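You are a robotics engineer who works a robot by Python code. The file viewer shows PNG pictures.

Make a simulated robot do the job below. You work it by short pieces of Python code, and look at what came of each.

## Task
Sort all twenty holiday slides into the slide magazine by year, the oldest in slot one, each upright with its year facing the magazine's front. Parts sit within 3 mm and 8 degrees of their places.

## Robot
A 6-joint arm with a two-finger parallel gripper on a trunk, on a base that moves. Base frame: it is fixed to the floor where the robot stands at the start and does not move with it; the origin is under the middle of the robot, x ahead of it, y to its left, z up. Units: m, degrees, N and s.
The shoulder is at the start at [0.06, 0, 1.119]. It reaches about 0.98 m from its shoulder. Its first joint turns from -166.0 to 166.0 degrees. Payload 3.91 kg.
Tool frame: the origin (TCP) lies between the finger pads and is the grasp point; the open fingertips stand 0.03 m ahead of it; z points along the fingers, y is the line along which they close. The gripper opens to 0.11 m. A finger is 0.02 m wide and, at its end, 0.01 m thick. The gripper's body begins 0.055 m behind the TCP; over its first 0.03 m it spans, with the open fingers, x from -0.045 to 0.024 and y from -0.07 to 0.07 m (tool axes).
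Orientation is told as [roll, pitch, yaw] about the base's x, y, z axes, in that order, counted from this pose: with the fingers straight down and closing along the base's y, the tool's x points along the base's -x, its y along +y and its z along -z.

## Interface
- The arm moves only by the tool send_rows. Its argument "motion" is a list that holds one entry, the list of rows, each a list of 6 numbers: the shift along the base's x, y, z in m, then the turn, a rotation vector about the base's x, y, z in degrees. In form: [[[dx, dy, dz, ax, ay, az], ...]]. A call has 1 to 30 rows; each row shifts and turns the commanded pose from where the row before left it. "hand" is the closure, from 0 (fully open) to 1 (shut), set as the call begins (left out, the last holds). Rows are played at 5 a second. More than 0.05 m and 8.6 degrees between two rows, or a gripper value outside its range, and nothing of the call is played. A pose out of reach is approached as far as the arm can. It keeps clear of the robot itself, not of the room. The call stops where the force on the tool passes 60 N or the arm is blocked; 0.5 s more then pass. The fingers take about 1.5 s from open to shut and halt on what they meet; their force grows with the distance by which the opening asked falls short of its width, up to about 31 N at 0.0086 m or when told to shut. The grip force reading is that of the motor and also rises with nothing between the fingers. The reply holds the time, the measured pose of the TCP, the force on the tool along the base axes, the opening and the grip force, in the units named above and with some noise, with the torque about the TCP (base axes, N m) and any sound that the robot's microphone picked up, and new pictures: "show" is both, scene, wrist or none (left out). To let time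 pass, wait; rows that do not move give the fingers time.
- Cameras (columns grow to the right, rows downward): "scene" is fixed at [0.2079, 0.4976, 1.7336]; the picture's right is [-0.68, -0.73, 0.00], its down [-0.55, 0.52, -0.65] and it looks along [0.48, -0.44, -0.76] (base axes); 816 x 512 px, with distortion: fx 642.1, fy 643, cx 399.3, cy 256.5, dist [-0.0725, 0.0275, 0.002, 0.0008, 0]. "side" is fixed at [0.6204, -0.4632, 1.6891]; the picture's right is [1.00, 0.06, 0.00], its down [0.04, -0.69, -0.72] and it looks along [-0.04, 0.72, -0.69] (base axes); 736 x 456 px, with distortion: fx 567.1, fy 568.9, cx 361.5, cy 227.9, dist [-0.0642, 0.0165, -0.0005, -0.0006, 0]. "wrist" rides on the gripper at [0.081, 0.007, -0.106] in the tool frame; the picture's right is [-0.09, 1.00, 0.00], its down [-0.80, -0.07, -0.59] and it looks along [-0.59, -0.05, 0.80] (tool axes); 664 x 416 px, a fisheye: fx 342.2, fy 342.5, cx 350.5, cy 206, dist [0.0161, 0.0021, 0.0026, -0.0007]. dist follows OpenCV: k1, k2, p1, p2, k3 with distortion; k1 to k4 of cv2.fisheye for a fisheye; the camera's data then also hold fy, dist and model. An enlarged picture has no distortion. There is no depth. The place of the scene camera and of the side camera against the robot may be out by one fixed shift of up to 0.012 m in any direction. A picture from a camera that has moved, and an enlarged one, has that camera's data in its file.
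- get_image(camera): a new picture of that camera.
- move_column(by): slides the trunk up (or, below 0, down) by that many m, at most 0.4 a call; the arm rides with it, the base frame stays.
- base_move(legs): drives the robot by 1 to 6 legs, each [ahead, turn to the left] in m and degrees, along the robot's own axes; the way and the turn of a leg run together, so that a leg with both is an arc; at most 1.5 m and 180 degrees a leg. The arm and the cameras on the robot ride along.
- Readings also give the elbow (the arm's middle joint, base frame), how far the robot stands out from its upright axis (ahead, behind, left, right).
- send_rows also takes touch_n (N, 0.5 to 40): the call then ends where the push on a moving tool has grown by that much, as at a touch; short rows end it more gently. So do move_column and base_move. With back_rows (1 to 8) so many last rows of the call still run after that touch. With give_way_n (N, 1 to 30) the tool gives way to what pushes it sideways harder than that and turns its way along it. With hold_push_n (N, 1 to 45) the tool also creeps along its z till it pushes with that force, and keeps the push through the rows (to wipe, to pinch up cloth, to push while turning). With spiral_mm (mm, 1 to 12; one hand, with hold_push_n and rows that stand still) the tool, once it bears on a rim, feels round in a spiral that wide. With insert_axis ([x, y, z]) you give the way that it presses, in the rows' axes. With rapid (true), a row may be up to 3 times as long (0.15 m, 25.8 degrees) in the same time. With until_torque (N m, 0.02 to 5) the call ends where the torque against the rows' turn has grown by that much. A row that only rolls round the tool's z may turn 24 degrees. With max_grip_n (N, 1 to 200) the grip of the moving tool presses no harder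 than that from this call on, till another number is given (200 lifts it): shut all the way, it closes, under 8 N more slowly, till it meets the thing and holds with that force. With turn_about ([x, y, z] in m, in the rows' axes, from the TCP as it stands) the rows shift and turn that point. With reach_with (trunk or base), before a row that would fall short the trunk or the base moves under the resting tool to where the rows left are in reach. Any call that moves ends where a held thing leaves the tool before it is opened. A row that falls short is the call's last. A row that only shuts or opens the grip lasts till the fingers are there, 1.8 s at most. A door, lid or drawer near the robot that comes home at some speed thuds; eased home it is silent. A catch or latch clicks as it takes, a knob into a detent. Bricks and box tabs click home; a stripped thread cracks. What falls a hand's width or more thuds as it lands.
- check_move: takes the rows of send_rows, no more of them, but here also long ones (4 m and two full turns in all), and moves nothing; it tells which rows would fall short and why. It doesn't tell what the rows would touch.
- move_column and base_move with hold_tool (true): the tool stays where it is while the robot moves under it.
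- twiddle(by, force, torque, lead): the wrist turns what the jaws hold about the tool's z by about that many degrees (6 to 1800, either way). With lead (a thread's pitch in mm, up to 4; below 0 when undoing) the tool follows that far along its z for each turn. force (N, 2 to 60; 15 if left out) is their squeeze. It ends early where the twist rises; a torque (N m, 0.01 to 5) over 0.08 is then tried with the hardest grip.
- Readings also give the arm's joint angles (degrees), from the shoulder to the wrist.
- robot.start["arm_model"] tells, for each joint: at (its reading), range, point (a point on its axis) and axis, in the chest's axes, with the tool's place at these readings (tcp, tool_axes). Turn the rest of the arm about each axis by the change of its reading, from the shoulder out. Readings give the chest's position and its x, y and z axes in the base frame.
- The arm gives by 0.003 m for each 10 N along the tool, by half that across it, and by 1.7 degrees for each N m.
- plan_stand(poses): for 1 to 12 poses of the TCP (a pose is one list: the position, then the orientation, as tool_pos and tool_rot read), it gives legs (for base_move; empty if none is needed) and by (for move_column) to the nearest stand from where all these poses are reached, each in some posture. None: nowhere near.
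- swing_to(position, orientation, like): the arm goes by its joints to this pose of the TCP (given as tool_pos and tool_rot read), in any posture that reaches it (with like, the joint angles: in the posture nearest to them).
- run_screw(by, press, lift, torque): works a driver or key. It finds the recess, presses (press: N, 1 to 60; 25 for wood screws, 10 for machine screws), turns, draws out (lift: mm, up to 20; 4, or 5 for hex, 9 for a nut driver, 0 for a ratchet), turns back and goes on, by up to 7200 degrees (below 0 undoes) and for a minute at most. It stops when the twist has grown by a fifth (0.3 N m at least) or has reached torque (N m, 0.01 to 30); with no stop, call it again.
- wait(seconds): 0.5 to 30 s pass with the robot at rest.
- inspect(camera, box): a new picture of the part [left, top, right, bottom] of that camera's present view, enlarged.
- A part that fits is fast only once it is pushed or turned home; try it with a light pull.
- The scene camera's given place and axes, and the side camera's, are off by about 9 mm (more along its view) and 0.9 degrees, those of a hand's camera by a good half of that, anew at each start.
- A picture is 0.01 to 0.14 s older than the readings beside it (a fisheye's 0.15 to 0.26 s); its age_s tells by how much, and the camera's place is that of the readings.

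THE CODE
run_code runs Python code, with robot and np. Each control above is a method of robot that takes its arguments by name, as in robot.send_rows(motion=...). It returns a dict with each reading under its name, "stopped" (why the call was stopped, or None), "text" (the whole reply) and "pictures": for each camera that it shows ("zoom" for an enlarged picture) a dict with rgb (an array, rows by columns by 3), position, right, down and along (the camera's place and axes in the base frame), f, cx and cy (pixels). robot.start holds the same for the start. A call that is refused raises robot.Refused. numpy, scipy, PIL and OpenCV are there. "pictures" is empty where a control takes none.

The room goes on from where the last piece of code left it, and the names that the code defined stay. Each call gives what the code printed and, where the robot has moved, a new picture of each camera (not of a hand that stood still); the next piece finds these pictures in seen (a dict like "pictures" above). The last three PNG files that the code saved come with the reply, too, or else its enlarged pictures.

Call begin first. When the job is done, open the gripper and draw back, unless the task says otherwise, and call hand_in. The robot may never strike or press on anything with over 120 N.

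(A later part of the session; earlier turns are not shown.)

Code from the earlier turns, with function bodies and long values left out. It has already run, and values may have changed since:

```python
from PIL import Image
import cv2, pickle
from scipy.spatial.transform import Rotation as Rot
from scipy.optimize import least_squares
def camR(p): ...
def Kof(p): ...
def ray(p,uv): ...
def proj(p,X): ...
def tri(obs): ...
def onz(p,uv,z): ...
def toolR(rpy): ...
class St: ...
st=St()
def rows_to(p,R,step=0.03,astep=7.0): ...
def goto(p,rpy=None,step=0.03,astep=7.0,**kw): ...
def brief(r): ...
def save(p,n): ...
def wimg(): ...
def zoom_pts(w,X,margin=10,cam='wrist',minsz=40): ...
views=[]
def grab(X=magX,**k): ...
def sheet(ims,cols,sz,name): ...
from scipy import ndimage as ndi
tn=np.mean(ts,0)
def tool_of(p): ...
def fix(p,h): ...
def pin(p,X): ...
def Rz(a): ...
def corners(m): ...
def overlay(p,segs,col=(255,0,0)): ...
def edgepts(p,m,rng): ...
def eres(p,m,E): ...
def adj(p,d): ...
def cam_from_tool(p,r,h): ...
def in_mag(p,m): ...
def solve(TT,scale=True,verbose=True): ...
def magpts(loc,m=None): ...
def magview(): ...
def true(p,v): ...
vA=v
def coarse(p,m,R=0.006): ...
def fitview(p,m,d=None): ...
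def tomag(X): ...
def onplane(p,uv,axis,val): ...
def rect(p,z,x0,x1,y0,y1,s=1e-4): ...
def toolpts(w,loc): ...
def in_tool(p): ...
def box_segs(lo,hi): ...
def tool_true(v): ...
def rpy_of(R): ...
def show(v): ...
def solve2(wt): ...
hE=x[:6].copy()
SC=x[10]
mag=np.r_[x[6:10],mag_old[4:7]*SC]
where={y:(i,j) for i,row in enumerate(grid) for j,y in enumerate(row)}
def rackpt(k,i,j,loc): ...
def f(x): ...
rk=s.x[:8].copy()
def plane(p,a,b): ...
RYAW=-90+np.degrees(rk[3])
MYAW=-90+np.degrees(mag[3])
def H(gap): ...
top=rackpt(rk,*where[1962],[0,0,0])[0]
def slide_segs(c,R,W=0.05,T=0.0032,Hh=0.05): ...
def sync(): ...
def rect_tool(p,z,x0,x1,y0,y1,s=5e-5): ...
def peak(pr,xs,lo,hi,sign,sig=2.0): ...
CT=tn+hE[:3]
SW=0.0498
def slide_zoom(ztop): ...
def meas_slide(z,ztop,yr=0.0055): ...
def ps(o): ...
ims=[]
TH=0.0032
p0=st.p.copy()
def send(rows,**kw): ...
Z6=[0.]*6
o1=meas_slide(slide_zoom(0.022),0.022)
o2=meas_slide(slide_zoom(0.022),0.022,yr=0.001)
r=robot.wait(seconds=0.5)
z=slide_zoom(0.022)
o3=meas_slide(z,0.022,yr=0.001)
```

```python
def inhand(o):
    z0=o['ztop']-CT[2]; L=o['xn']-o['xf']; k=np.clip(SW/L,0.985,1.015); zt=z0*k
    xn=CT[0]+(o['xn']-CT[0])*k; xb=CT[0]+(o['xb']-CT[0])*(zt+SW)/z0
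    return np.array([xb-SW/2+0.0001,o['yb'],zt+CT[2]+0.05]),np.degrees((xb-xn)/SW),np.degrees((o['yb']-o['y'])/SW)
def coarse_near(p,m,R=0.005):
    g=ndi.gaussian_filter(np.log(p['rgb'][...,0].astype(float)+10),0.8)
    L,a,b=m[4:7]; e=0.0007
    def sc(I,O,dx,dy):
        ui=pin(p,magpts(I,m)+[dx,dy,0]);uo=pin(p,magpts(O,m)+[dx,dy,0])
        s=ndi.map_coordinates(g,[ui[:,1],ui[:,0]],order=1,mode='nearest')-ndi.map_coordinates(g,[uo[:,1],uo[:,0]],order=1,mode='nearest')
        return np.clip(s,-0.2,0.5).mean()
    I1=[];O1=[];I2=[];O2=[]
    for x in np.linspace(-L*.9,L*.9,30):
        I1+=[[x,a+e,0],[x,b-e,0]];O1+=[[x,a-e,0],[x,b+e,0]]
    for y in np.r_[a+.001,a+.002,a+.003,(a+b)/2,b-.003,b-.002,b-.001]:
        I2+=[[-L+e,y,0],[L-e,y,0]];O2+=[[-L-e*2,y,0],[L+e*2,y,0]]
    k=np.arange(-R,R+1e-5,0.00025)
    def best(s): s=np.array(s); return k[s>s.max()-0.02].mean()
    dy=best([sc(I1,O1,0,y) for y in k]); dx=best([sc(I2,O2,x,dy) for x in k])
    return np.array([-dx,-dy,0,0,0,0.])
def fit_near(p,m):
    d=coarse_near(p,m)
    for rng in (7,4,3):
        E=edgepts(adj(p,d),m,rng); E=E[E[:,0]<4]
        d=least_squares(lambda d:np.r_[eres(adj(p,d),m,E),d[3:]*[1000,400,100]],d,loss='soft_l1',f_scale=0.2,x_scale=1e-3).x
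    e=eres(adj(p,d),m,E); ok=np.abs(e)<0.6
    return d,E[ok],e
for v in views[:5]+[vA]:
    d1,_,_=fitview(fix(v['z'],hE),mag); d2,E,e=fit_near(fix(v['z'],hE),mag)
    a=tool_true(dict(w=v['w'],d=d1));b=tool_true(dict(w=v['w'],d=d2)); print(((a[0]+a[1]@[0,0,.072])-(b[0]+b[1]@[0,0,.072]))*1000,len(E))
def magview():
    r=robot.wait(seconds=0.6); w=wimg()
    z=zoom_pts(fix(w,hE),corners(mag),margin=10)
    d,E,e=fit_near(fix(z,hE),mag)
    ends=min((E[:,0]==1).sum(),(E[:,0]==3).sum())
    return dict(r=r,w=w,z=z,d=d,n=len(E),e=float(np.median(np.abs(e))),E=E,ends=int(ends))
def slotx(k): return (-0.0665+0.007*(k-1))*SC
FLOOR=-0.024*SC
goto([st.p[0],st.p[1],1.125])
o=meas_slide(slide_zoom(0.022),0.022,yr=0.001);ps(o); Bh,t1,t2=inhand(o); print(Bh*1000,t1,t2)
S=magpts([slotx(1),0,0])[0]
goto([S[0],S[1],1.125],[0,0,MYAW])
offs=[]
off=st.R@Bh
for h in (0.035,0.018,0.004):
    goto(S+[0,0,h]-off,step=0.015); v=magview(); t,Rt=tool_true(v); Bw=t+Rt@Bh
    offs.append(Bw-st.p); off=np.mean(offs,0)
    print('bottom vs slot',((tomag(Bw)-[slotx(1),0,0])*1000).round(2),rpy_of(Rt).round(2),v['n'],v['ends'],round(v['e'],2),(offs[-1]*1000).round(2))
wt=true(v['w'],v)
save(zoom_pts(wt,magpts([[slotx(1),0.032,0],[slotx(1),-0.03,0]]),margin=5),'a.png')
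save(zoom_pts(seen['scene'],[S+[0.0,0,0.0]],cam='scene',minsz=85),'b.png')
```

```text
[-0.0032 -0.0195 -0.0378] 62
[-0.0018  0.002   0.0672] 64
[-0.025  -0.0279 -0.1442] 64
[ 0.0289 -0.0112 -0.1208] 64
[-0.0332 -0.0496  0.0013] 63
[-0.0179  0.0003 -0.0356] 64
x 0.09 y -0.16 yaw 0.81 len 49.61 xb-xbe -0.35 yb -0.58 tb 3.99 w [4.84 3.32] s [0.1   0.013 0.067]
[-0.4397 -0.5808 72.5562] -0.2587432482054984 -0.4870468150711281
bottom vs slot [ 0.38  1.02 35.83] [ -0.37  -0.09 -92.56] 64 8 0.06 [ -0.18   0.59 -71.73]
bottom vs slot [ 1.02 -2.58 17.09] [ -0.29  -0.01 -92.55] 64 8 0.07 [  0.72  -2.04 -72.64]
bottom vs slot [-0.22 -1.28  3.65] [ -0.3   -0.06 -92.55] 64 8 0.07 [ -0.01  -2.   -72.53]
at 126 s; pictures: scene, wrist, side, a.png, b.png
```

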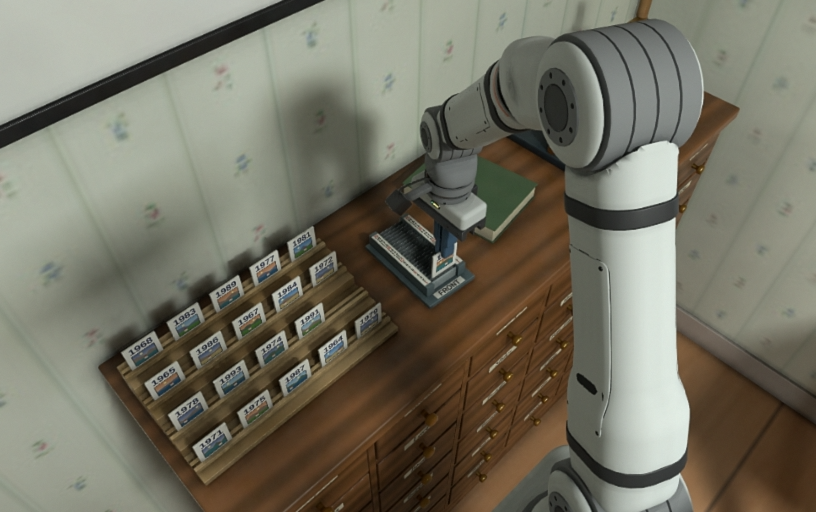

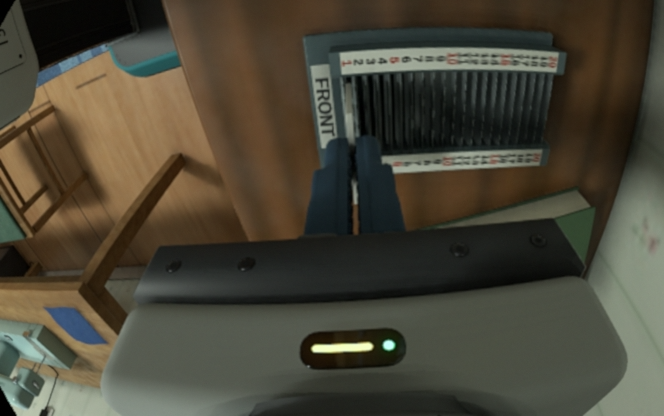

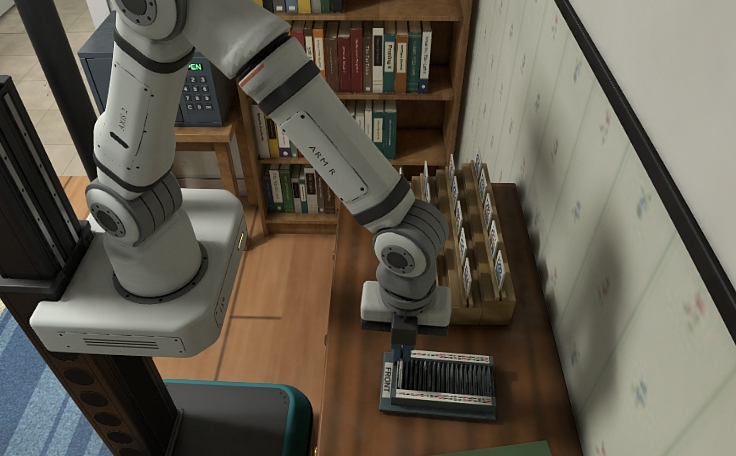

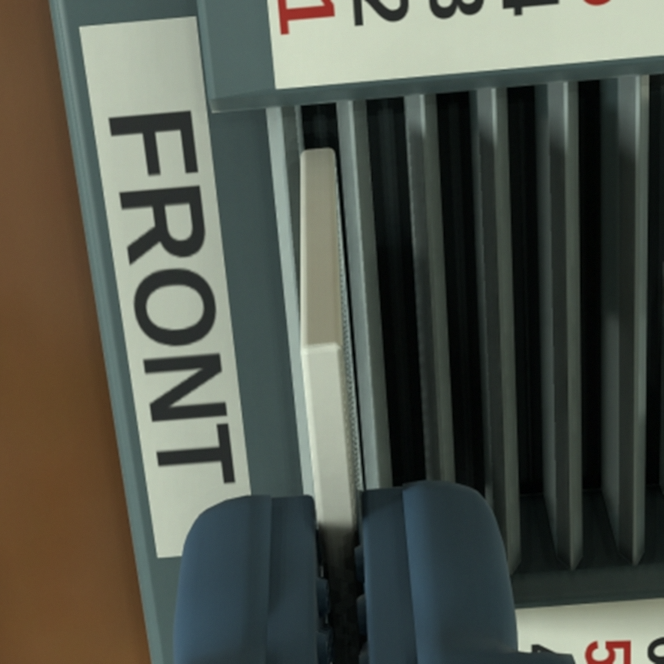

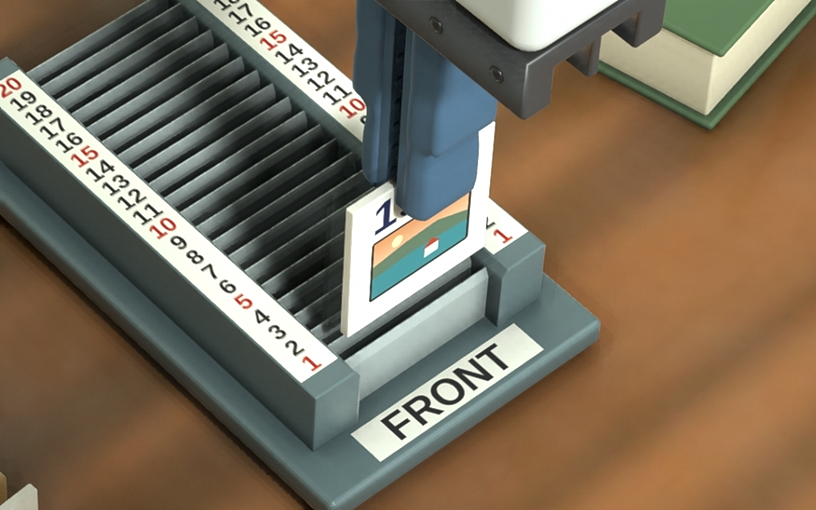

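```python
def err_now(k,Bh):
    v=magview(); t,Rt=tool_true(v); Bw=t+Rt@Bh
    e=tomag(Bw)-[slotx(k),0,0]
    return e,v
e=tomag(Bw)-[slotx(1),0,0]
for h in (0.001,-0.002,-0.005,-0.009,-0.013):
    d=Rz(mag[3])@np.array([-e[0]*0.8,-e[1]*0.8,h-e[2]])
    r=goto(st.p+d,step=0.001,touch_n=3)
    e,v=err_now(1,Bh); print(h,(e*1000).round(2),v['r']['ft_force'],v['n'],v['ends'],round(v['e'],2),(v['d'][:3]*1000).round(1))
    if r['stopped']: break
o=meas_slide(slide_zoom(0.022),0.022,yr=0.001);ps(o)
wt=true(v['w'],v)
save(zoom_pts(wt,magpts([[slotx(1),0.032,0],[slotx(1),-0.03,0]]),margin=5),'a.png')
save(zoom_pts(seen['scene'],[S+[0.0,0,0.0]],cam='scene',minsz=85),'b.png')
```

```text
0.001 [0.11 0.03 1.44] [0.0, -0.4, 0.2] 64 8 0.07 [ 0.2  0.4 -0.7]
-0.002 [ 0.18  1.56 -2.53] [0.1, -0.8, 0.4] 64 8 0.05 [ 0.6  0.1 -1.3]
-0.005 [-0.53  0.41 -4.97] [-0.4, -0.5, 0.3] 64 8 0.06 [ 1.7 -0.9  0. ]
-0.009 [-0.51 -0.08 -9.11] [-0.2, 0.2, -0.1] 64 8 0.05 [ 0.9 -0.1 -0.6]
-0.013 [  0.33  -0.09 -13.42] [-0.6, -1.3, 0.2] 64 8 0.07 [ 0.  -0.3  0.5]
x 0.14 y 0.02 yaw 0.24 len 49.47 xb-xbe -1.81 yb -0.52 tb 3.77 w [2.17 3.36] s [0.077 0.042 0.045]
at 135 s; pictures: scene, wrist, side, a.png, b.png
```

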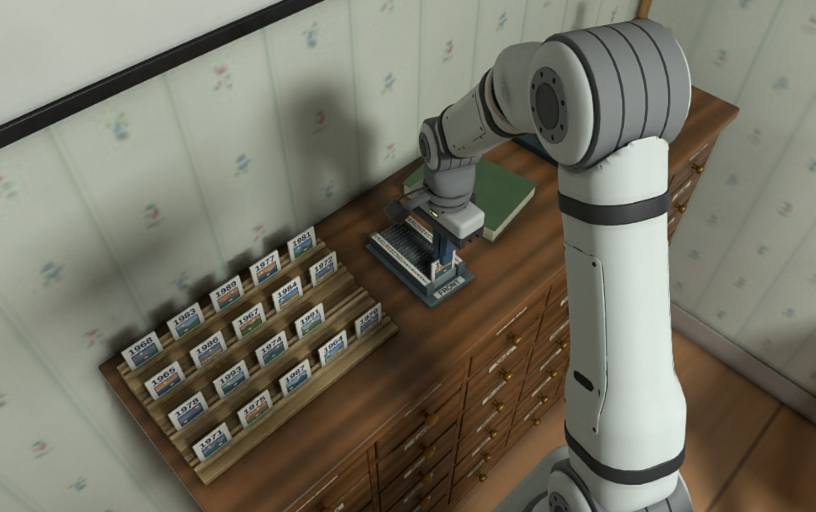

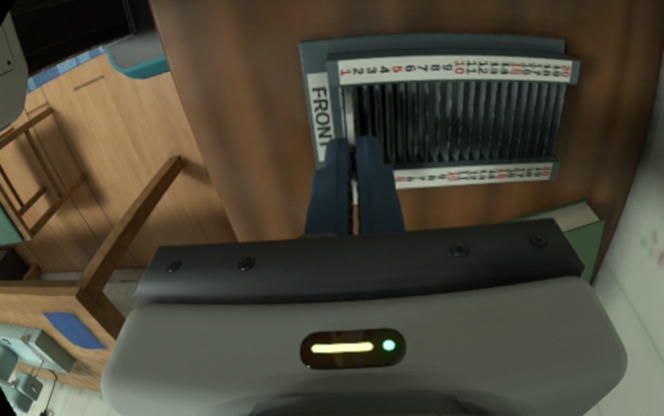

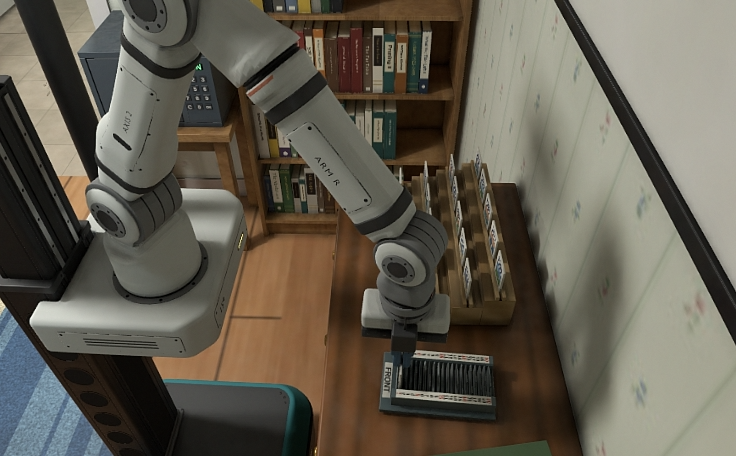

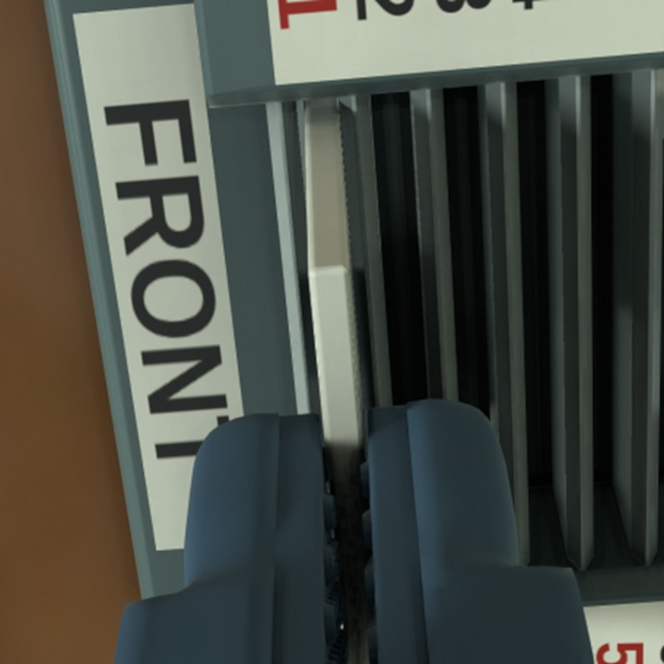

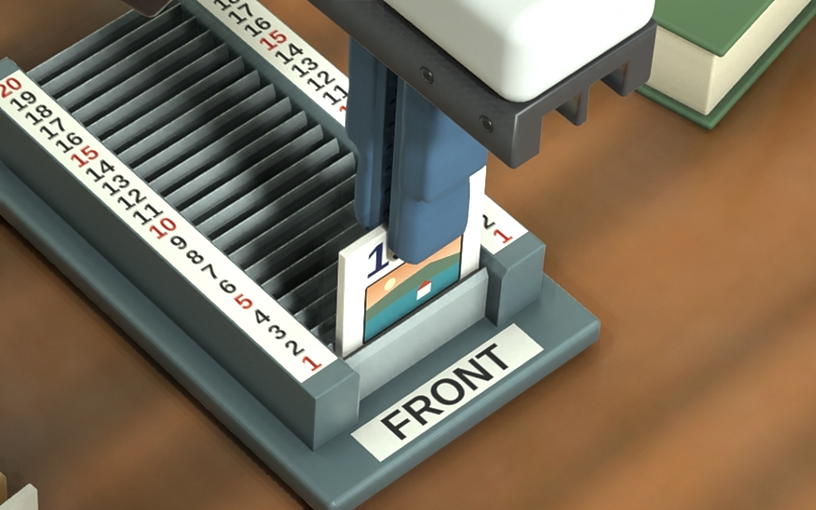

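```python
r=goto(st.p+[0,0,-0.006],step=0.001,touch_n=3); e,v=err_now(1,Bh); print((e*1000).round(2),v['r']['ft_force'])
if not r['stopped']:
    r=goto(st.p+[0,0,-0.008],step=0.0005,touch_n=2.5); e,v=err_now(1,Bh); print((e*1000).round(2),v['r']['ft_force'])
o=meas_slide(slide_zoom(0.022),0.022,yr=0.001);ps(o)
r=send([Z6]*3,hand=H(0.010)); brief(r)
goto(st.p+[0,0,0.03],step=0.01); v=magview(); show(v)
def topview(v,ztop,k0=1,k1=20):
    wt=true(v['w'],v); z=zoom_pts(wt,magpts([[slotx(k0)-0.006,0.03,ztop],[slotx(k1)+0.006,0.03,ztop],[slotx(k0)-0.006,-0.028,ztop],[slotx(k1)+0.006,-0.028,ztop],[slotx(k0),0.035,0]]),margin=3)
    return true(z,v)
zt=topview(v,0.0266,1,3)
segs=slide_segs(magpts([slotx(1),0,FLOOR+0.05])[0],Rz(mag[3]),Hh=0.027)
sheet([zt['rgb'],overlay(zt,segs)],2,(664,664),'a.png')
save(zoom_pts(seen['scene'],[S+[0.0,0,0.0]],cam='scene',minsz=85),'b.png')
```

```text
[  0.23  -0.15 -18.31] [-1.0, 2.3, -0.4]
STOPPED: stopped in row 6: the force on the tool changed by as much as was asked; the commanded pose now lies on the row's line, as far along as the tool got
[  0.3   -0.3  -21.17] [-0.2, 3.5, 0.5]
x 0.13 y 0.01 yaw 0.25 len 49.47 xb-xbe 2.07 yb -0.13 tb 2.67 w [2.19 3.35] s [0.078 0.041 0.   ]
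pos [0.6397, 0.0011, 1.0076] rot [-0.1, 0.1, -92.6] F [0.2, -0.2, -0.1] gap 0.0102 grip 0.1 cmd [0.6387 0.0031 1.0056] trunk [-0.544, 0.066]
true [ 639.83    2.29 1036.52] [ -0.08   0.19 -92.6 ] cmd [ 638.71    3.08 1035.6 ] read [0.641, 0.002, 1.0369] [-0.1, 0.1, -92.6] cam [ 639.5    2.2 1035.8] F [0.5, 0.1, -0.7] 64 0.06
at 142 s; pictures: scene, wrist, side, a.png, b.png
```

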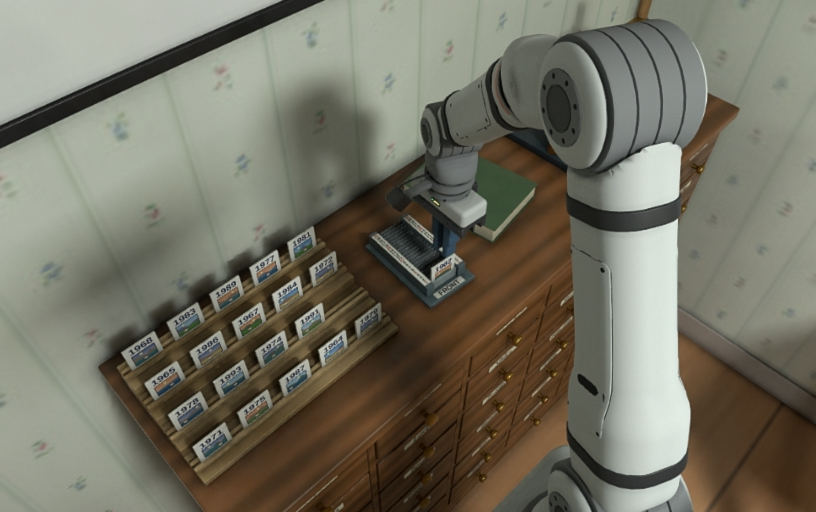

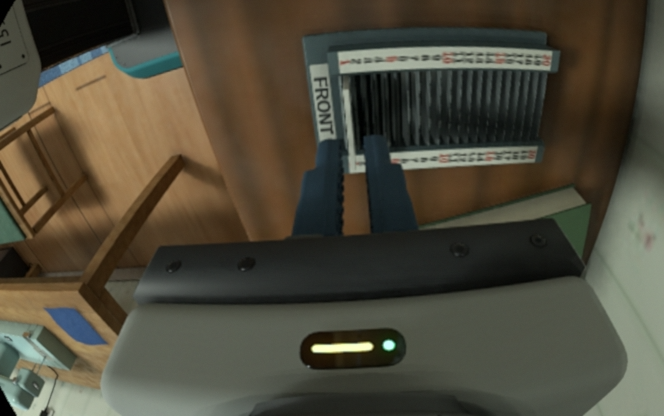

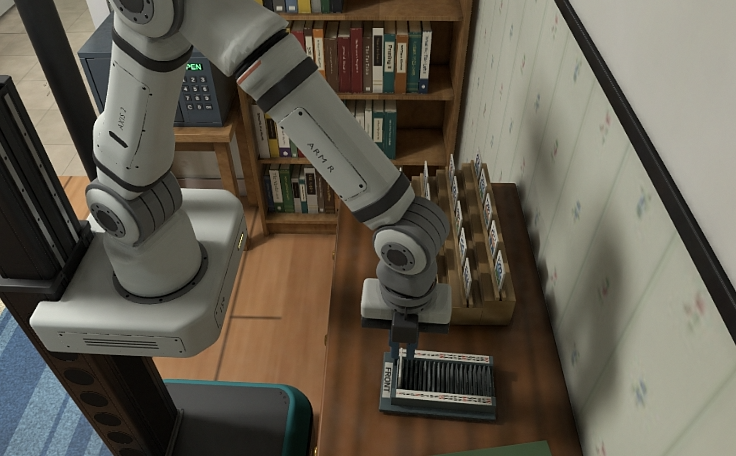

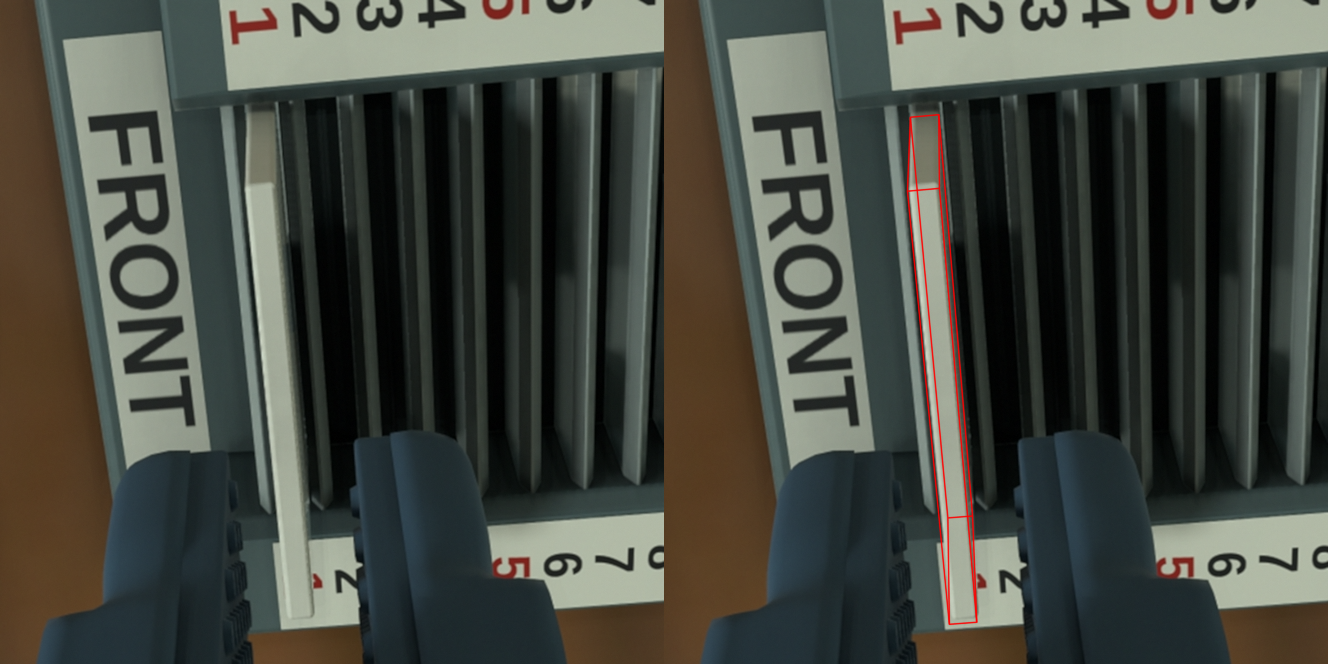

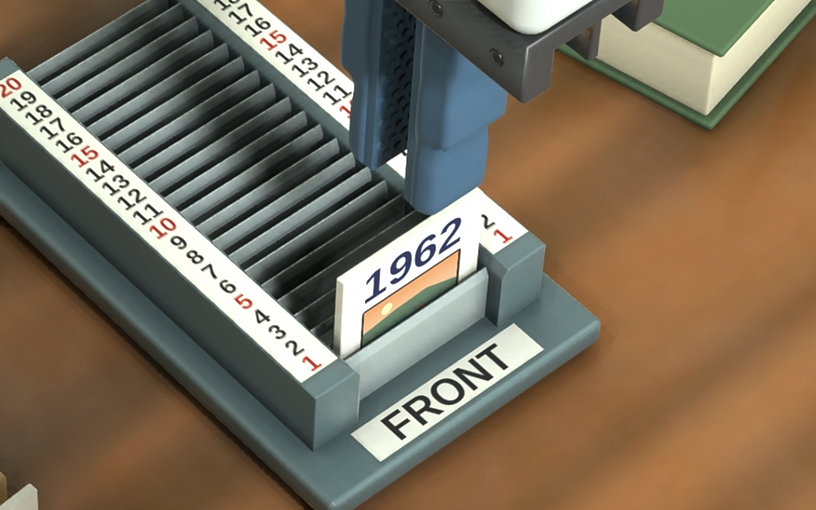

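```python
vS1=v; ztS1=zt
goto([st.p[0],st.p[1],1.09],hand=0.0)
goto([0.655,0.0,1.07],[0,-15,MYAW+90]); 
r=robot.wait(seconds=0.6); w=wimg(); z=zoom_pts(fix(w,hE),np.r_[corners(mag),magpts([[-0.066,0,0.03]])],margin=10)
d,E,e=fitview(fix(z,hE),mag); vF=dict(r=r,w=w,z=z,d=d); print(d,len(E),np.median(np.abs(e)))
zf=true(zoom_pts(true(w,vF),magpts([[slotx(1),0.03,0.03],[slotx(1),-0.03,0.03],[slotx(1),0.03,-0.005],[slotx(1),-0.03,-0.005]]),margin=4),vF)
def rectx(p,x,y0,y1,z0,z1,s=5e-5):
    ys=np.arange(y1,y0,-s); zs=np.arange(z1,z0,-s); Y,Z=np.meshgrid(ys,zs); u=pin(p,magpts(np.c_[np.full(Y.size,x),Y.ravel(),Z.ravel()]))
    return cv2.remap(p['rgb'],u[:,0].reshape(Y.shape).astype(np.float32),u[:,1].reshape(Y.shape).astype(np.float32),cv2.INTER_LINEAR),ys,zs
im,ys,zs=rectx(zf,slotx(1)-0.0016,-0.032,0.032,-0.008,0.036); Image.fromarray(im).save('a.png')
g=np.log(im.min(2).astype(float)+15)
pr=g[(zs>0.008)&(zs<0.024)].mean(0)[::-1]; print(peak(pr,ys[::-1],-0.028,-0.022,1),peak(pr,ys[::-1],0.022,0.028,-1))
im2,ys,zs=rectx(zf,slotx(1)+0.0016,-0.032,0.032,-0.008,0.036);g=np.log(im2.min(2).astype(float)+15)
for a,b in ((-0.02,-0.015),(-0.002,0.002),(0.015,0.02)):
    pr=g[:,(ys>a)&(ys<b)].mean(1)[::-1]; print(peak(pr,zs[::-1],0.022,0.032,-1))
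print(tomag(zf['position']))
im=rect(ztS1,0.0266,slotx(1)-0.006,slotx(1)+0.006,-0.03,0.04,5e-5); Image.fromarray(np.rot90(im)).save('b.png')
g=np.log(im.min(2).astype(float)+15); yy=np.arange(0.04,-0.03,-5e-5)[::-1]; pr=g[:,105:135].mean(1)[::-1]; print(peak(pr,yy,-0.027,-0.022,-1),peak(pr,yy,-0.027,-0.022,1),peak(pr,yy,0.022,0.028,-1),tomag(ztS1['position']))
```

```text
[ 0.001   0.0005 -0.0007  0.0002 -0.0013  0.0008] 125 0.09185183922995499
(-0.02426789851328486, 0.17028470315435684) (0.02556206008081506, 0.14074229087157242)
(0.026861060722308695, 0.15256141301679074)
(0.02679094599477331, 0.15961479680232463)
(0.026690218305476538, 0.1422687797837514)
[-0.155   0.0025  0.2109]
(-0.024494831281482998, 0.010241792422913218) (-0.02576590218953632, 0.12773256200444524) (0.025627056164082024, 0.045377656861231776) [-0.0591  0.0778  0.2021]
at 147 s; pictures: scene, wrist, side, a.png, b.png
```

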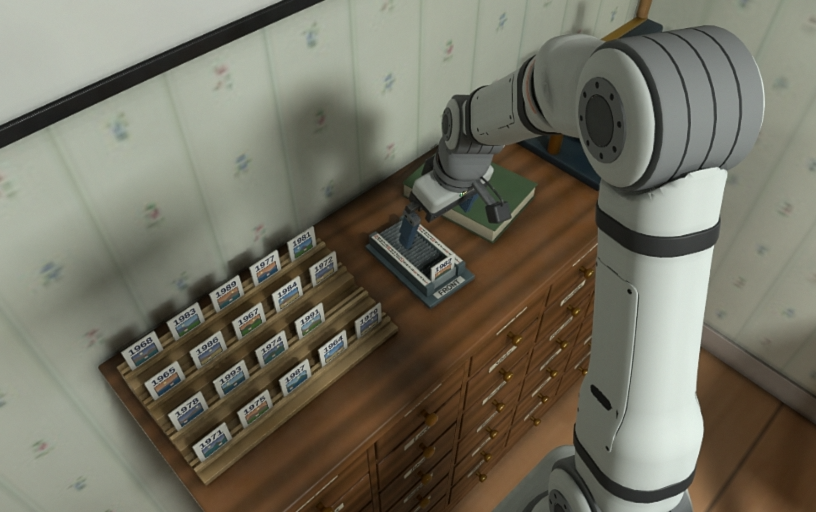

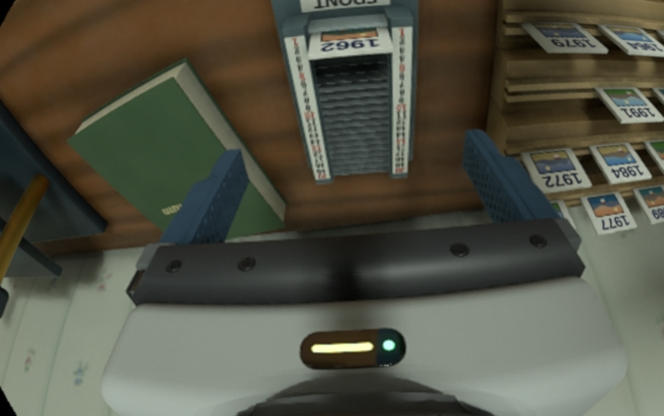

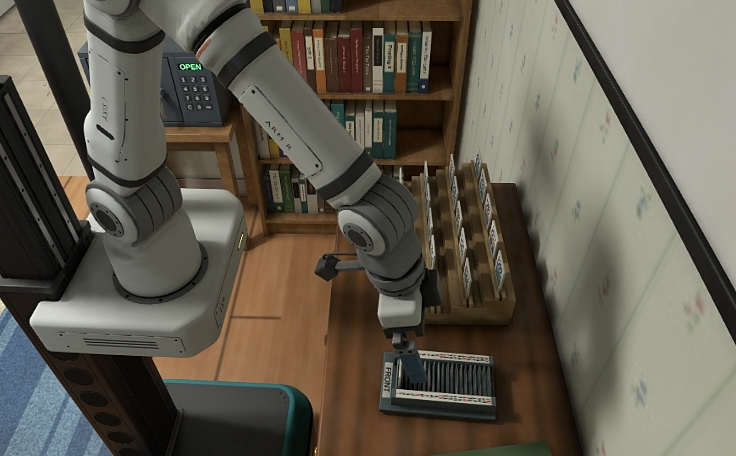

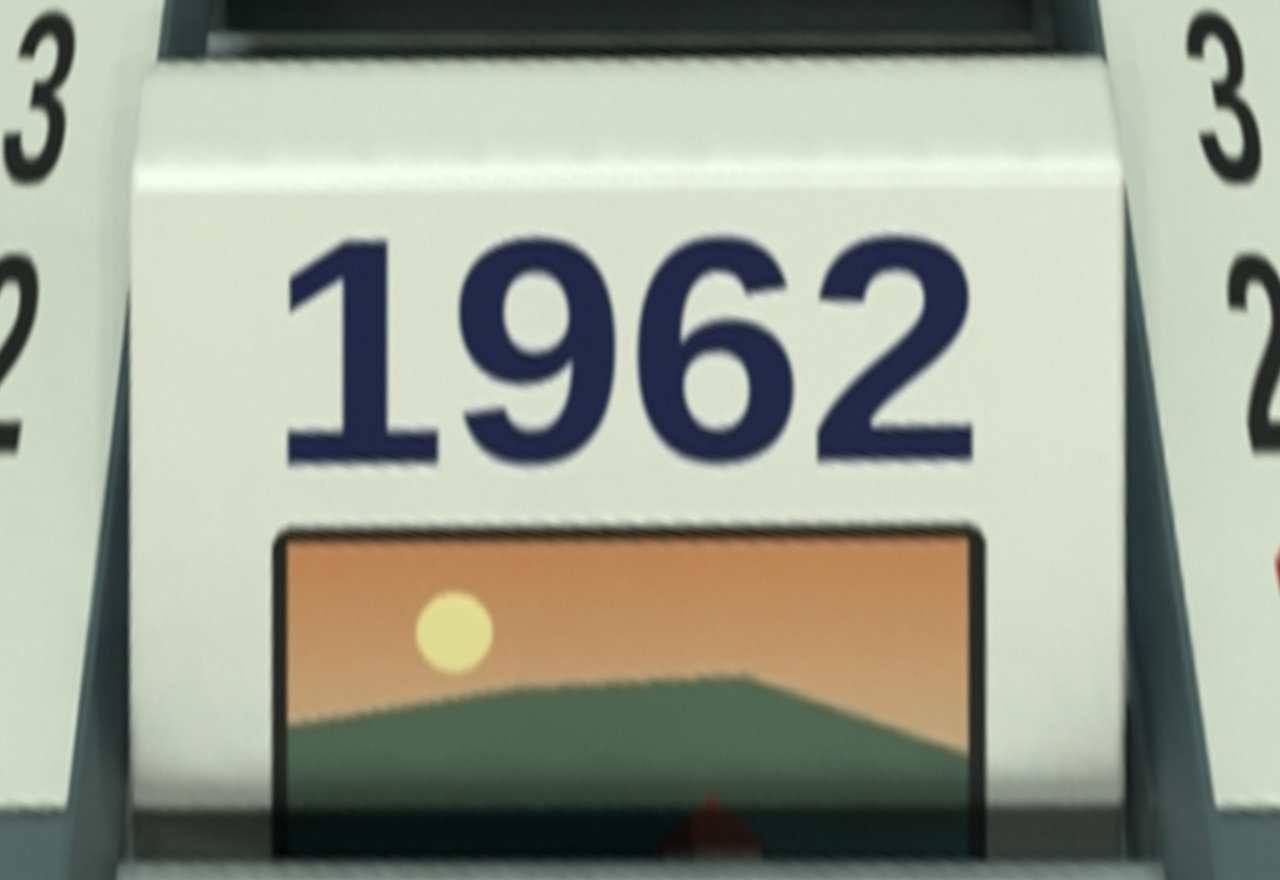

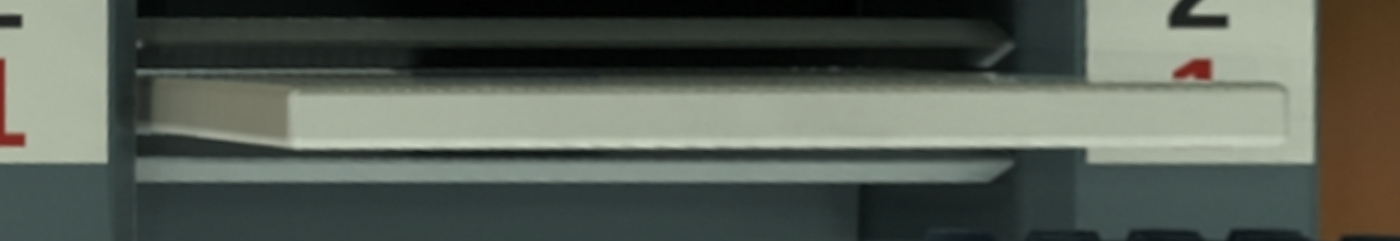

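```python
ZT=0.0267; ZUP=1.125
class Halt(Exception): pass
def need(c,msg):
    if not c: raise Halt(msg)
def meas_slide(z,ztop,yr=0.0055,held=False):
    im,xs,ys=rect_tool(z,ztop,-0.034,0.048,-0.009,0.009)
    g=np.log(im.min(2).astype(float)+15); k=(ztop-CT[2])/(ztop+SW-CT[2])
    pr=g[:,(xs>(0.013 if held else -0.018))&(xs<0.021)].mean(1)
    sm=ndi.uniform_filter1d(pr,int(TH/5e-5)); yc=ys[np.argmax(np.where(np.abs(ys)<yr,sm,-9))]
    pr=g[:,(xs>0.013)&(xs<0.021)].mean(1)
    y0,s0=peak(pr,ys,yc-0.0027,yc-0.0007,1); y1,_=peak(pr,ys,y0+0.0026,y0+0.0045,-1)
    yb=CT[1]+(y0+TH/2-CT[1])*k
    pr=g[(ys>yb-0.0006)&(ys<yb+0.0006)].mean(0); xbe=CT[0]+(SW/2-CT[0])*k
    xb,sb=peak(pr,xs,xbe-0.004,xbe+0.004,-1)
    xne=CT[0]+(xb-CT[0])/k+0.0003
    pr=g[(ys>y0+0.0008)&(ys<y0+0.0024)].mean(0)
    xn,sn=peak(pr,xs,xne-0.0015,xne+0.0015,-1); xn2,sn2=peak(pr,xs,xne-0.0015,xne+0.0015,1)
    if sn2>1.5*sn: xn,sn=xn2,-sn2
    pr=g[(ys>y0+0.0004)&(ys<y0+0.0013)].mean(0)
    xf,sf=peak(pr,xs,xne-SW-0.002,xne-SW+0.002,1)
    pr=g[:,(xs>xb-0.003)&(xs<xb-0.001)].mean(1); kk=(xb-0.002-CT[0])/(xn-CT[0])
    ybl=peak(pr,ys,yb-0.0022,yb-0.0003,1)[0]; ybr=peak(pr,ys,yb+0.0003,yb+0.0022,-1)[0]
    o=dict(y=y0+TH/2,x=xne-SW/2,yaw=0,w=[y1-y0],xf=xf,xn=xn,xb=xb,xbe=CT[0]+(xn-CT[0])*k,s=(s0,sf,sn,sb),yb=CT[1]+(ybl-CT[1])/kk+TH/2,tb=(ybr-ybl)/kk,ztop=ztop)
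    im=im.copy()
    for xx in (xf,xn,xb): cv2.line(im,(int((xx-xs[0])/5e-5),0),(int((xx-xs[0])/5e-5),110),(255,0,0),2)
    for yy in (y0,y0+TH): cv2.line(im,(0,int((yy-ys[0])/5e-5)),(130,int((yy-ys[0])/5e-5)),(255,0,0),2)
    o['im']=im
    return o
def go(*a,**k):
    r=goto(*a,**k); need(not r['stopped'],'move stopped'); return r
dbg=[]
def pick(year):
    top=rackpt(rk,*where[year],[0,0,0])[0]+[0.001,0,0]
    go([st.p[0],st.p[1],max(st.p[2],1.09)])
    go([top[0],top[1],1.09],[0,0,RYAW],hand=H(0.014))
    go(top+[0,0,0.040],step=0.02)
    for zt,zn in ((0.040,0.033),(0.033,0.022),(0.022,None)):
        for it in range(4):
            r=robot.wait(seconds=0.6); ztm=(r['tool_pos'][2]+st.p[2])/2-top[2]
            o=meas_slide(slide_zoom(ztm),ztm)
            need(o['s'][0]>0.025 and o['s'][3]>0.04 and 0.0028<o['w'][0]<0.0046 and abs(o['x'])<0.005,'slide not seen well %s'%{a:b for a,b in o.items() if a!='im'})
            d=st.R@[o['x'],o['y'],0]
            if zn is not None or (abs(o['y'])<0.0007 and abs(o['x'])<0.002) or it==3: break
            go(st.p+d*0.9,step=0.002)
        if zn is not None: go([st.p[0]+d[0]*0.9,st.p[1]+d[1]*0.9,top[2]+zn],step=0.004,touch_n=4)
    print(year,'before grip x %.2f y %.2f'%(o['x']*1e3,o['y']*1e3),end=' | ')
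    send([Z6]*3,hand=1.0,max_grip_n=15); r=robot.wait(seconds=0.8)
    need(0.0012<r['finger_gap']<0.004,'gap %s'%r['finger_gap'])
    go(st.p+[0,0,0.015],step=0.004); go([st.p[0],st.p[1],ZUP])
    go([0.58,0.06,ZUP],[0,0,MYAW]); r=robot.wait(seconds=0.6)
    o=meas_slide(slide_zoom(0.022),0.022,yr=0.001,held=True); dbg.append(o['im'])
    Bh,t1,t2=inhand(o); print('gap',r['finger_gap'],'in hand',(Bh*1000).round(2),'tilts %.2f %.2f'%(t1,t2),'s',np.round(o['s'],3))
    need(0.0012<r['finger_gap']<0.004 and abs(t1)<1.5 and abs(t2)<2 and abs(Bh[2]-0.072)<0.002 and o['s'][3]>0.04,'in-hand pose')
    return Bh
def err_now(k,Bh):
    v=magview(); need(v['n']>48 and v['ends']>=5 and v['e']<0.2,'magazine fit %s %s %s'%(v['n'],v['ends'],v['e']))
    t,Rt=tool_true(v); Bw=t+Rt@Bh
    return tomag(Bw)-[slotx(k),0,0],v
def insert(k,Bh):
    S=magpts([slotx(k),0,0])[0]; off=st.R@Bh
    go([S[0]-off[0],S[1]-off[1],ZUP]); go(S+[0,0,0.036]-off,step=0.02)
    e,v=err_now(k,Bh); tr=[e]
    hf=ZT+0.002-(Bh[2]-0.030)
    def step(h,g=0.8):
        d=Rz(mag[3])@np.array([-e[0]*g,-e[1]*g,h-e[2]])
        return goto(st.p+d,step=0.004 if h>0.003 else 0.0012,touch_n=3)
    for h in (0.030,0.015,0.005,0.001,-0.002,-0.005,-0.009,hf):
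        r=step(h); e,v=err_now(k,Bh); tr.append(e)
        if r['stopped']: print(np.array(tr).T*1000); raise Halt('touch at %s F %s'%(e*1000,v['r']['ft_force']))
        n=0
        while h>-0.003 and (abs(e[0])>0.0009 or abs(e[1])>0.0012) and n<4:
            r=step(h); e,v=err_now(k,Bh); tr.append(e); n+=1; need(not r['stopped'],'touch while aligning')
    print(' slot',k,'ex',(np.array(tr)[:,0]*1000).round(1),'ey',(np.array(tr)[:,1]*1000).round(1),'z %.1f'%(e[2]*1000),'F',v['r']['ft_force'],'d',(v['d'][:3]*1000).round(1),'%.2f'%np.degrees(v['d'][5]))
    need(abs(e[0])<0.0015 and e[2]<-0.010,'not in the slot')
    return v
Bh=pick(1964); v=insert(2,Bh)
Image.fromarray(dbg[-1]).save('a.png')
save(topview(v,ZT+0.01,1,3),'b.png')
save(zoom_pts(seen['scene'],magpts([slotx(2),0,0.01]),cam='scene',minsz=85),'c.png')
```

```text
1964 before grip x -0.56 y -0.06 | gap 0.0021 in hand [-1.07  0.12 74.14] tilts -0.09 0.02 s [0.17  0.121 0.041 0.104]
Traceback (most recent call last):
  File "code30", line 77, in <module>
    Bh=pick(1964); v=insert(2,Bh)
  File "code30", line 54, in pick
    need(0.0012<r['finger_gap']<0.004 and abs(t1)<1.5 and abs(t2)<2 and abs(Bh[2]-0.072)<0.002 and o['s'][3]>0.04,'in-hand pose')
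    ~~~~^^^^^^^^^^^^^^^^^^^^^^^^^^^^^^^^^^^^^^^^^^^^^^^^^^^^^^^^^^^^^^^^^^^^^^^^^^^^^^^^^^^^^^^^^^^^^^^^^^^^^^^^^^^^^^^^^^^^^^^^^
  File "code30", line 5, in need
    if not c: raise Halt(msg)
              ^^^^^^^^^^^^^^^
Halt: in-hand pose
at 166 s; pictures: scene, wrist, side, 380_zoom.png, 384_zoom.png, 392_zoom.png
```

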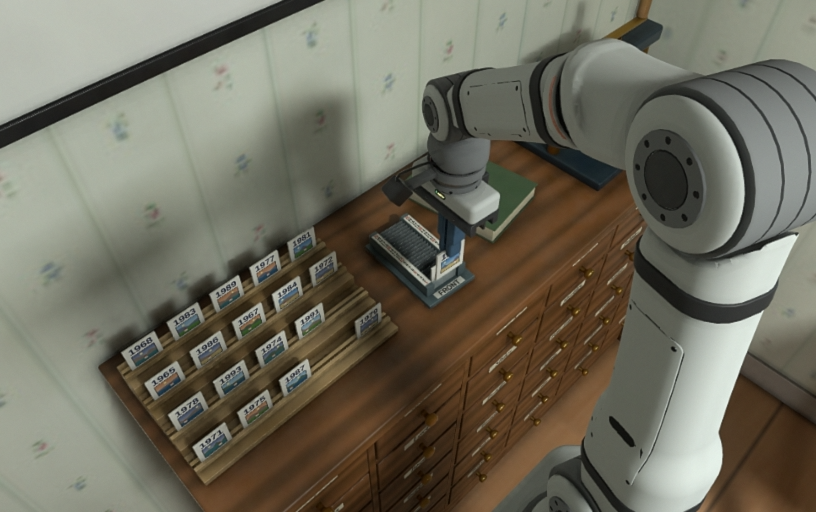

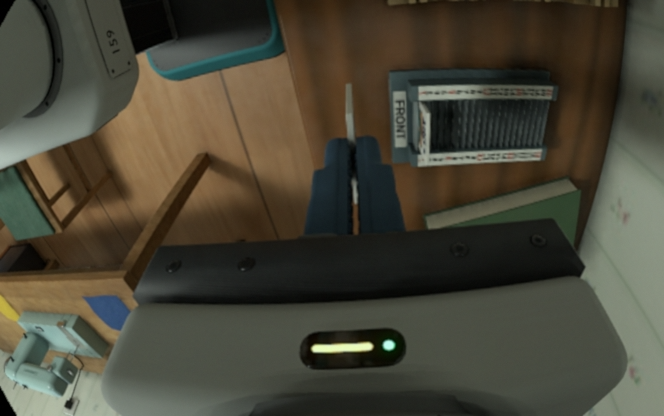

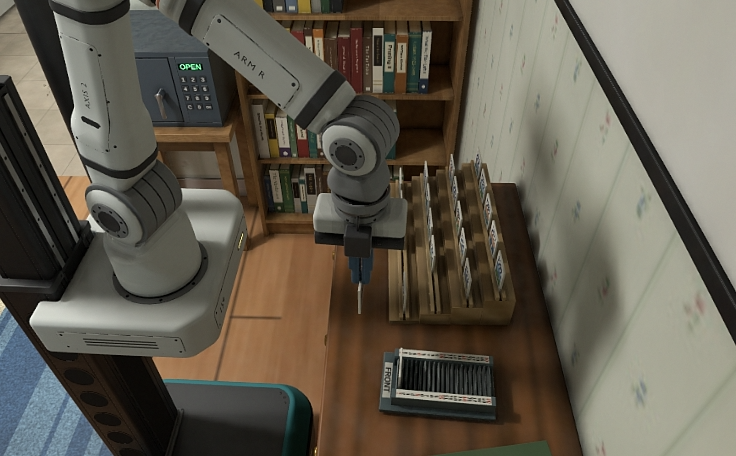

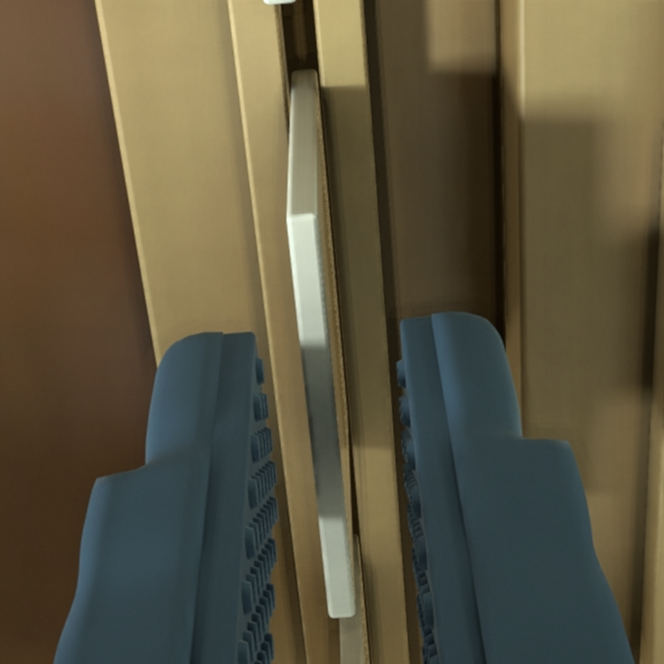

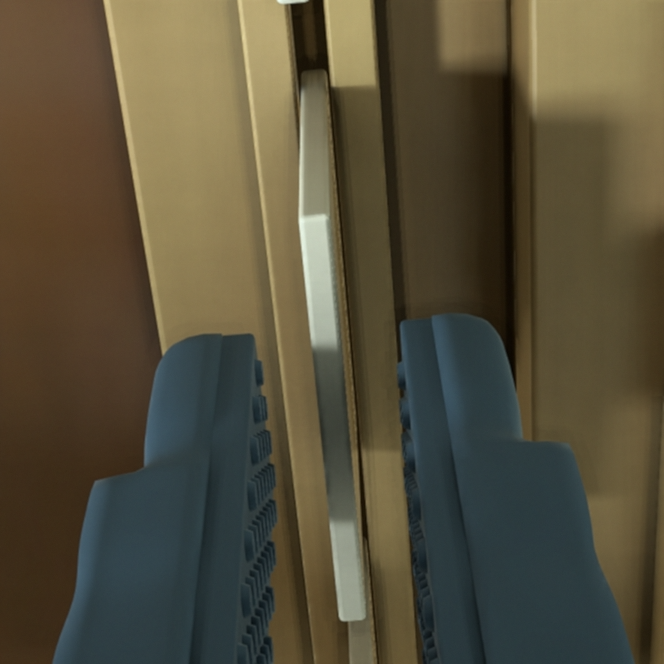

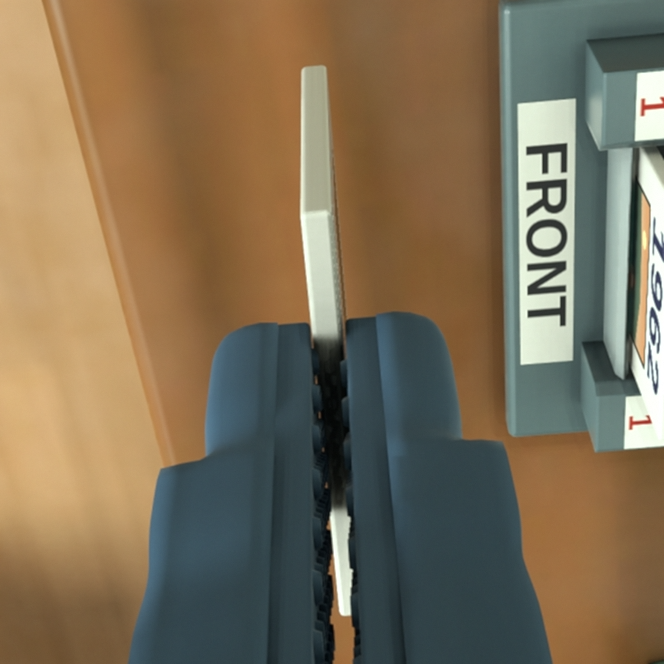

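```python
o=meas_slide(slide_zoom(0.022),0.022,yr=0.001,held=True); print({a:b for a,b in o.items() if a!='im'})
def inhand(o):
    z0=o['ztop']-CT[2]; xf=o['xf']-0.00015; xb=o['xb']+0.00005
    zt=SW*(z0-(xb-CT[0]))/(xb-xf)
    xc=CT[0]+(xb-CT[0])*(zt+SW)/z0-SW/2
    xn=CT[0]+(o['xn']-CT[0])*zt/z0
    return np.array([xc,o['yb'],zt+CT[2]+SW]),np.degrees((xc+SW/2-xn)/SW),np.degrees((o['yb']-o['y'])/SW)
print(inhand(o),inhand(o3))
Image.fromarray(np.vstack([o['im'],o3['im']])).save('a.png')
```

```text
{'y': 0.00010553203811517397, 'x': np.float64(-0.0002670333794652993), 'yaw': 0, 'w': [0.0034103450956923876], 'xf': -0.02441725270110891, 'xn': 0.024619562941611137, 'xb': 0.03842299165533427, 'xbe': np.float64(0.03863532393311701), 's': (0.17002367024668905, 0.1205775625737468, 0.04082301189742379, 0.10402661149090082), 'yb': np.float64(0.00011885248882732174), 'tb': np.float64(0.0032512141539167163), 'ztop': 0.022}
(array([-0.001 ,  0.0001,  0.0737]), np.float64(-0.04165773604629144), np.float64(0.015325413795544156)) (array([-0.0004, -0.0005,  0.0724]), np.float64(-0.10850825875246656), np.float64(-0.6754560672902086))
at 166 s; pictures: a.png
```

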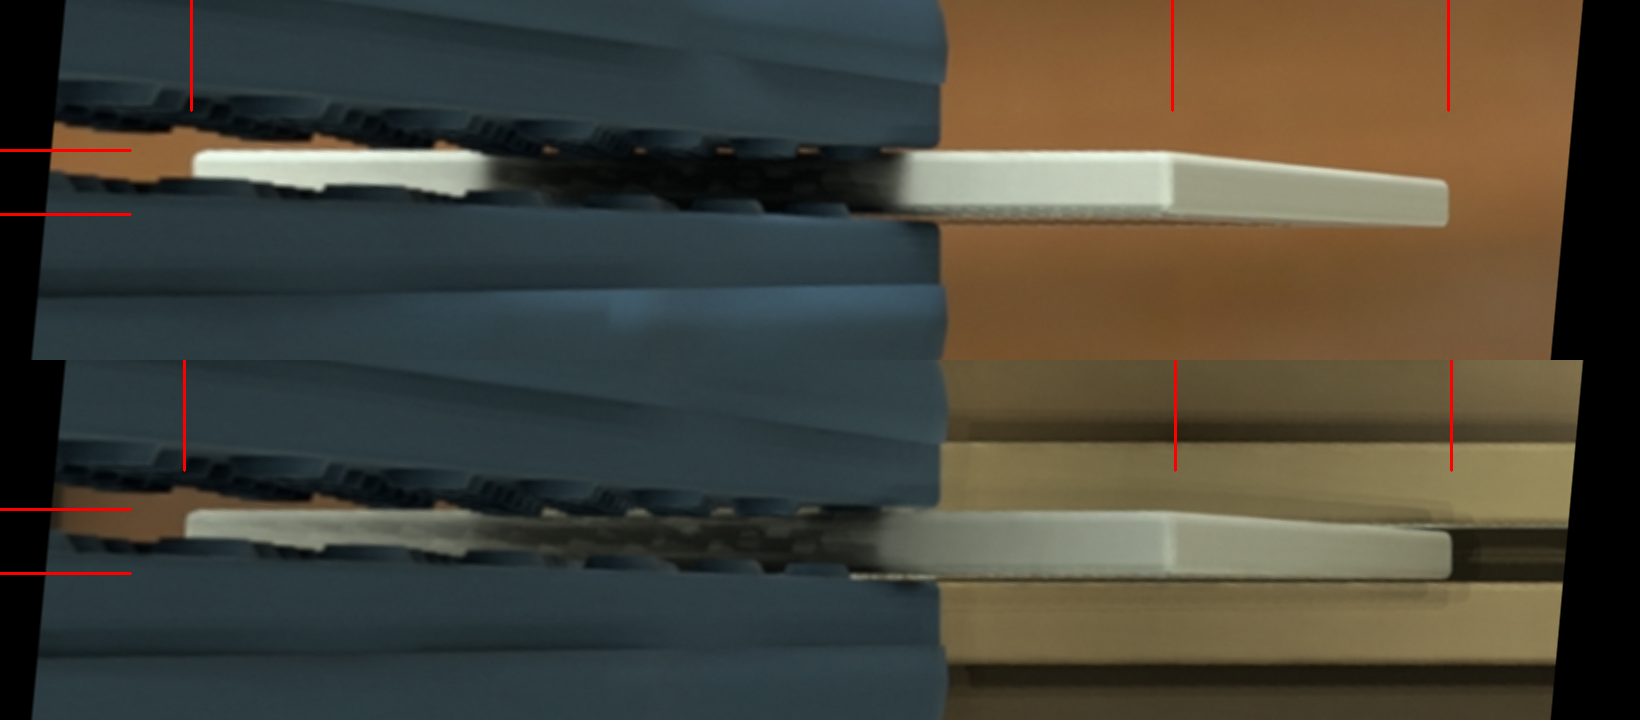

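```python
rk[2]-=0.0008
Bh=inhand(o)[0]; v=insert(2,Bh)
save(topview(v,ZT+0.01,1,3),'b.png')
save(zoom_pts(seen['scene'],magpts([slotx(2),0,0.01]),cam='scene',minsz=85),'c.png')
```

```text
slot 2 ex [-0.2  0.7  0.6  0.7  0.1  0.2 -1.2  0.   0.3] ey [ 0.7 -0.9 -0.3 -0.1  0.6 -0.8  0.5 -0.2 -0.1] z -15.3 F [-0.6, 0.1, -0.3] d [ 0.6 -0.4 -0.1] -0.00
at 183 s; pictures: scene, wrist, side, b.png, c.png
```

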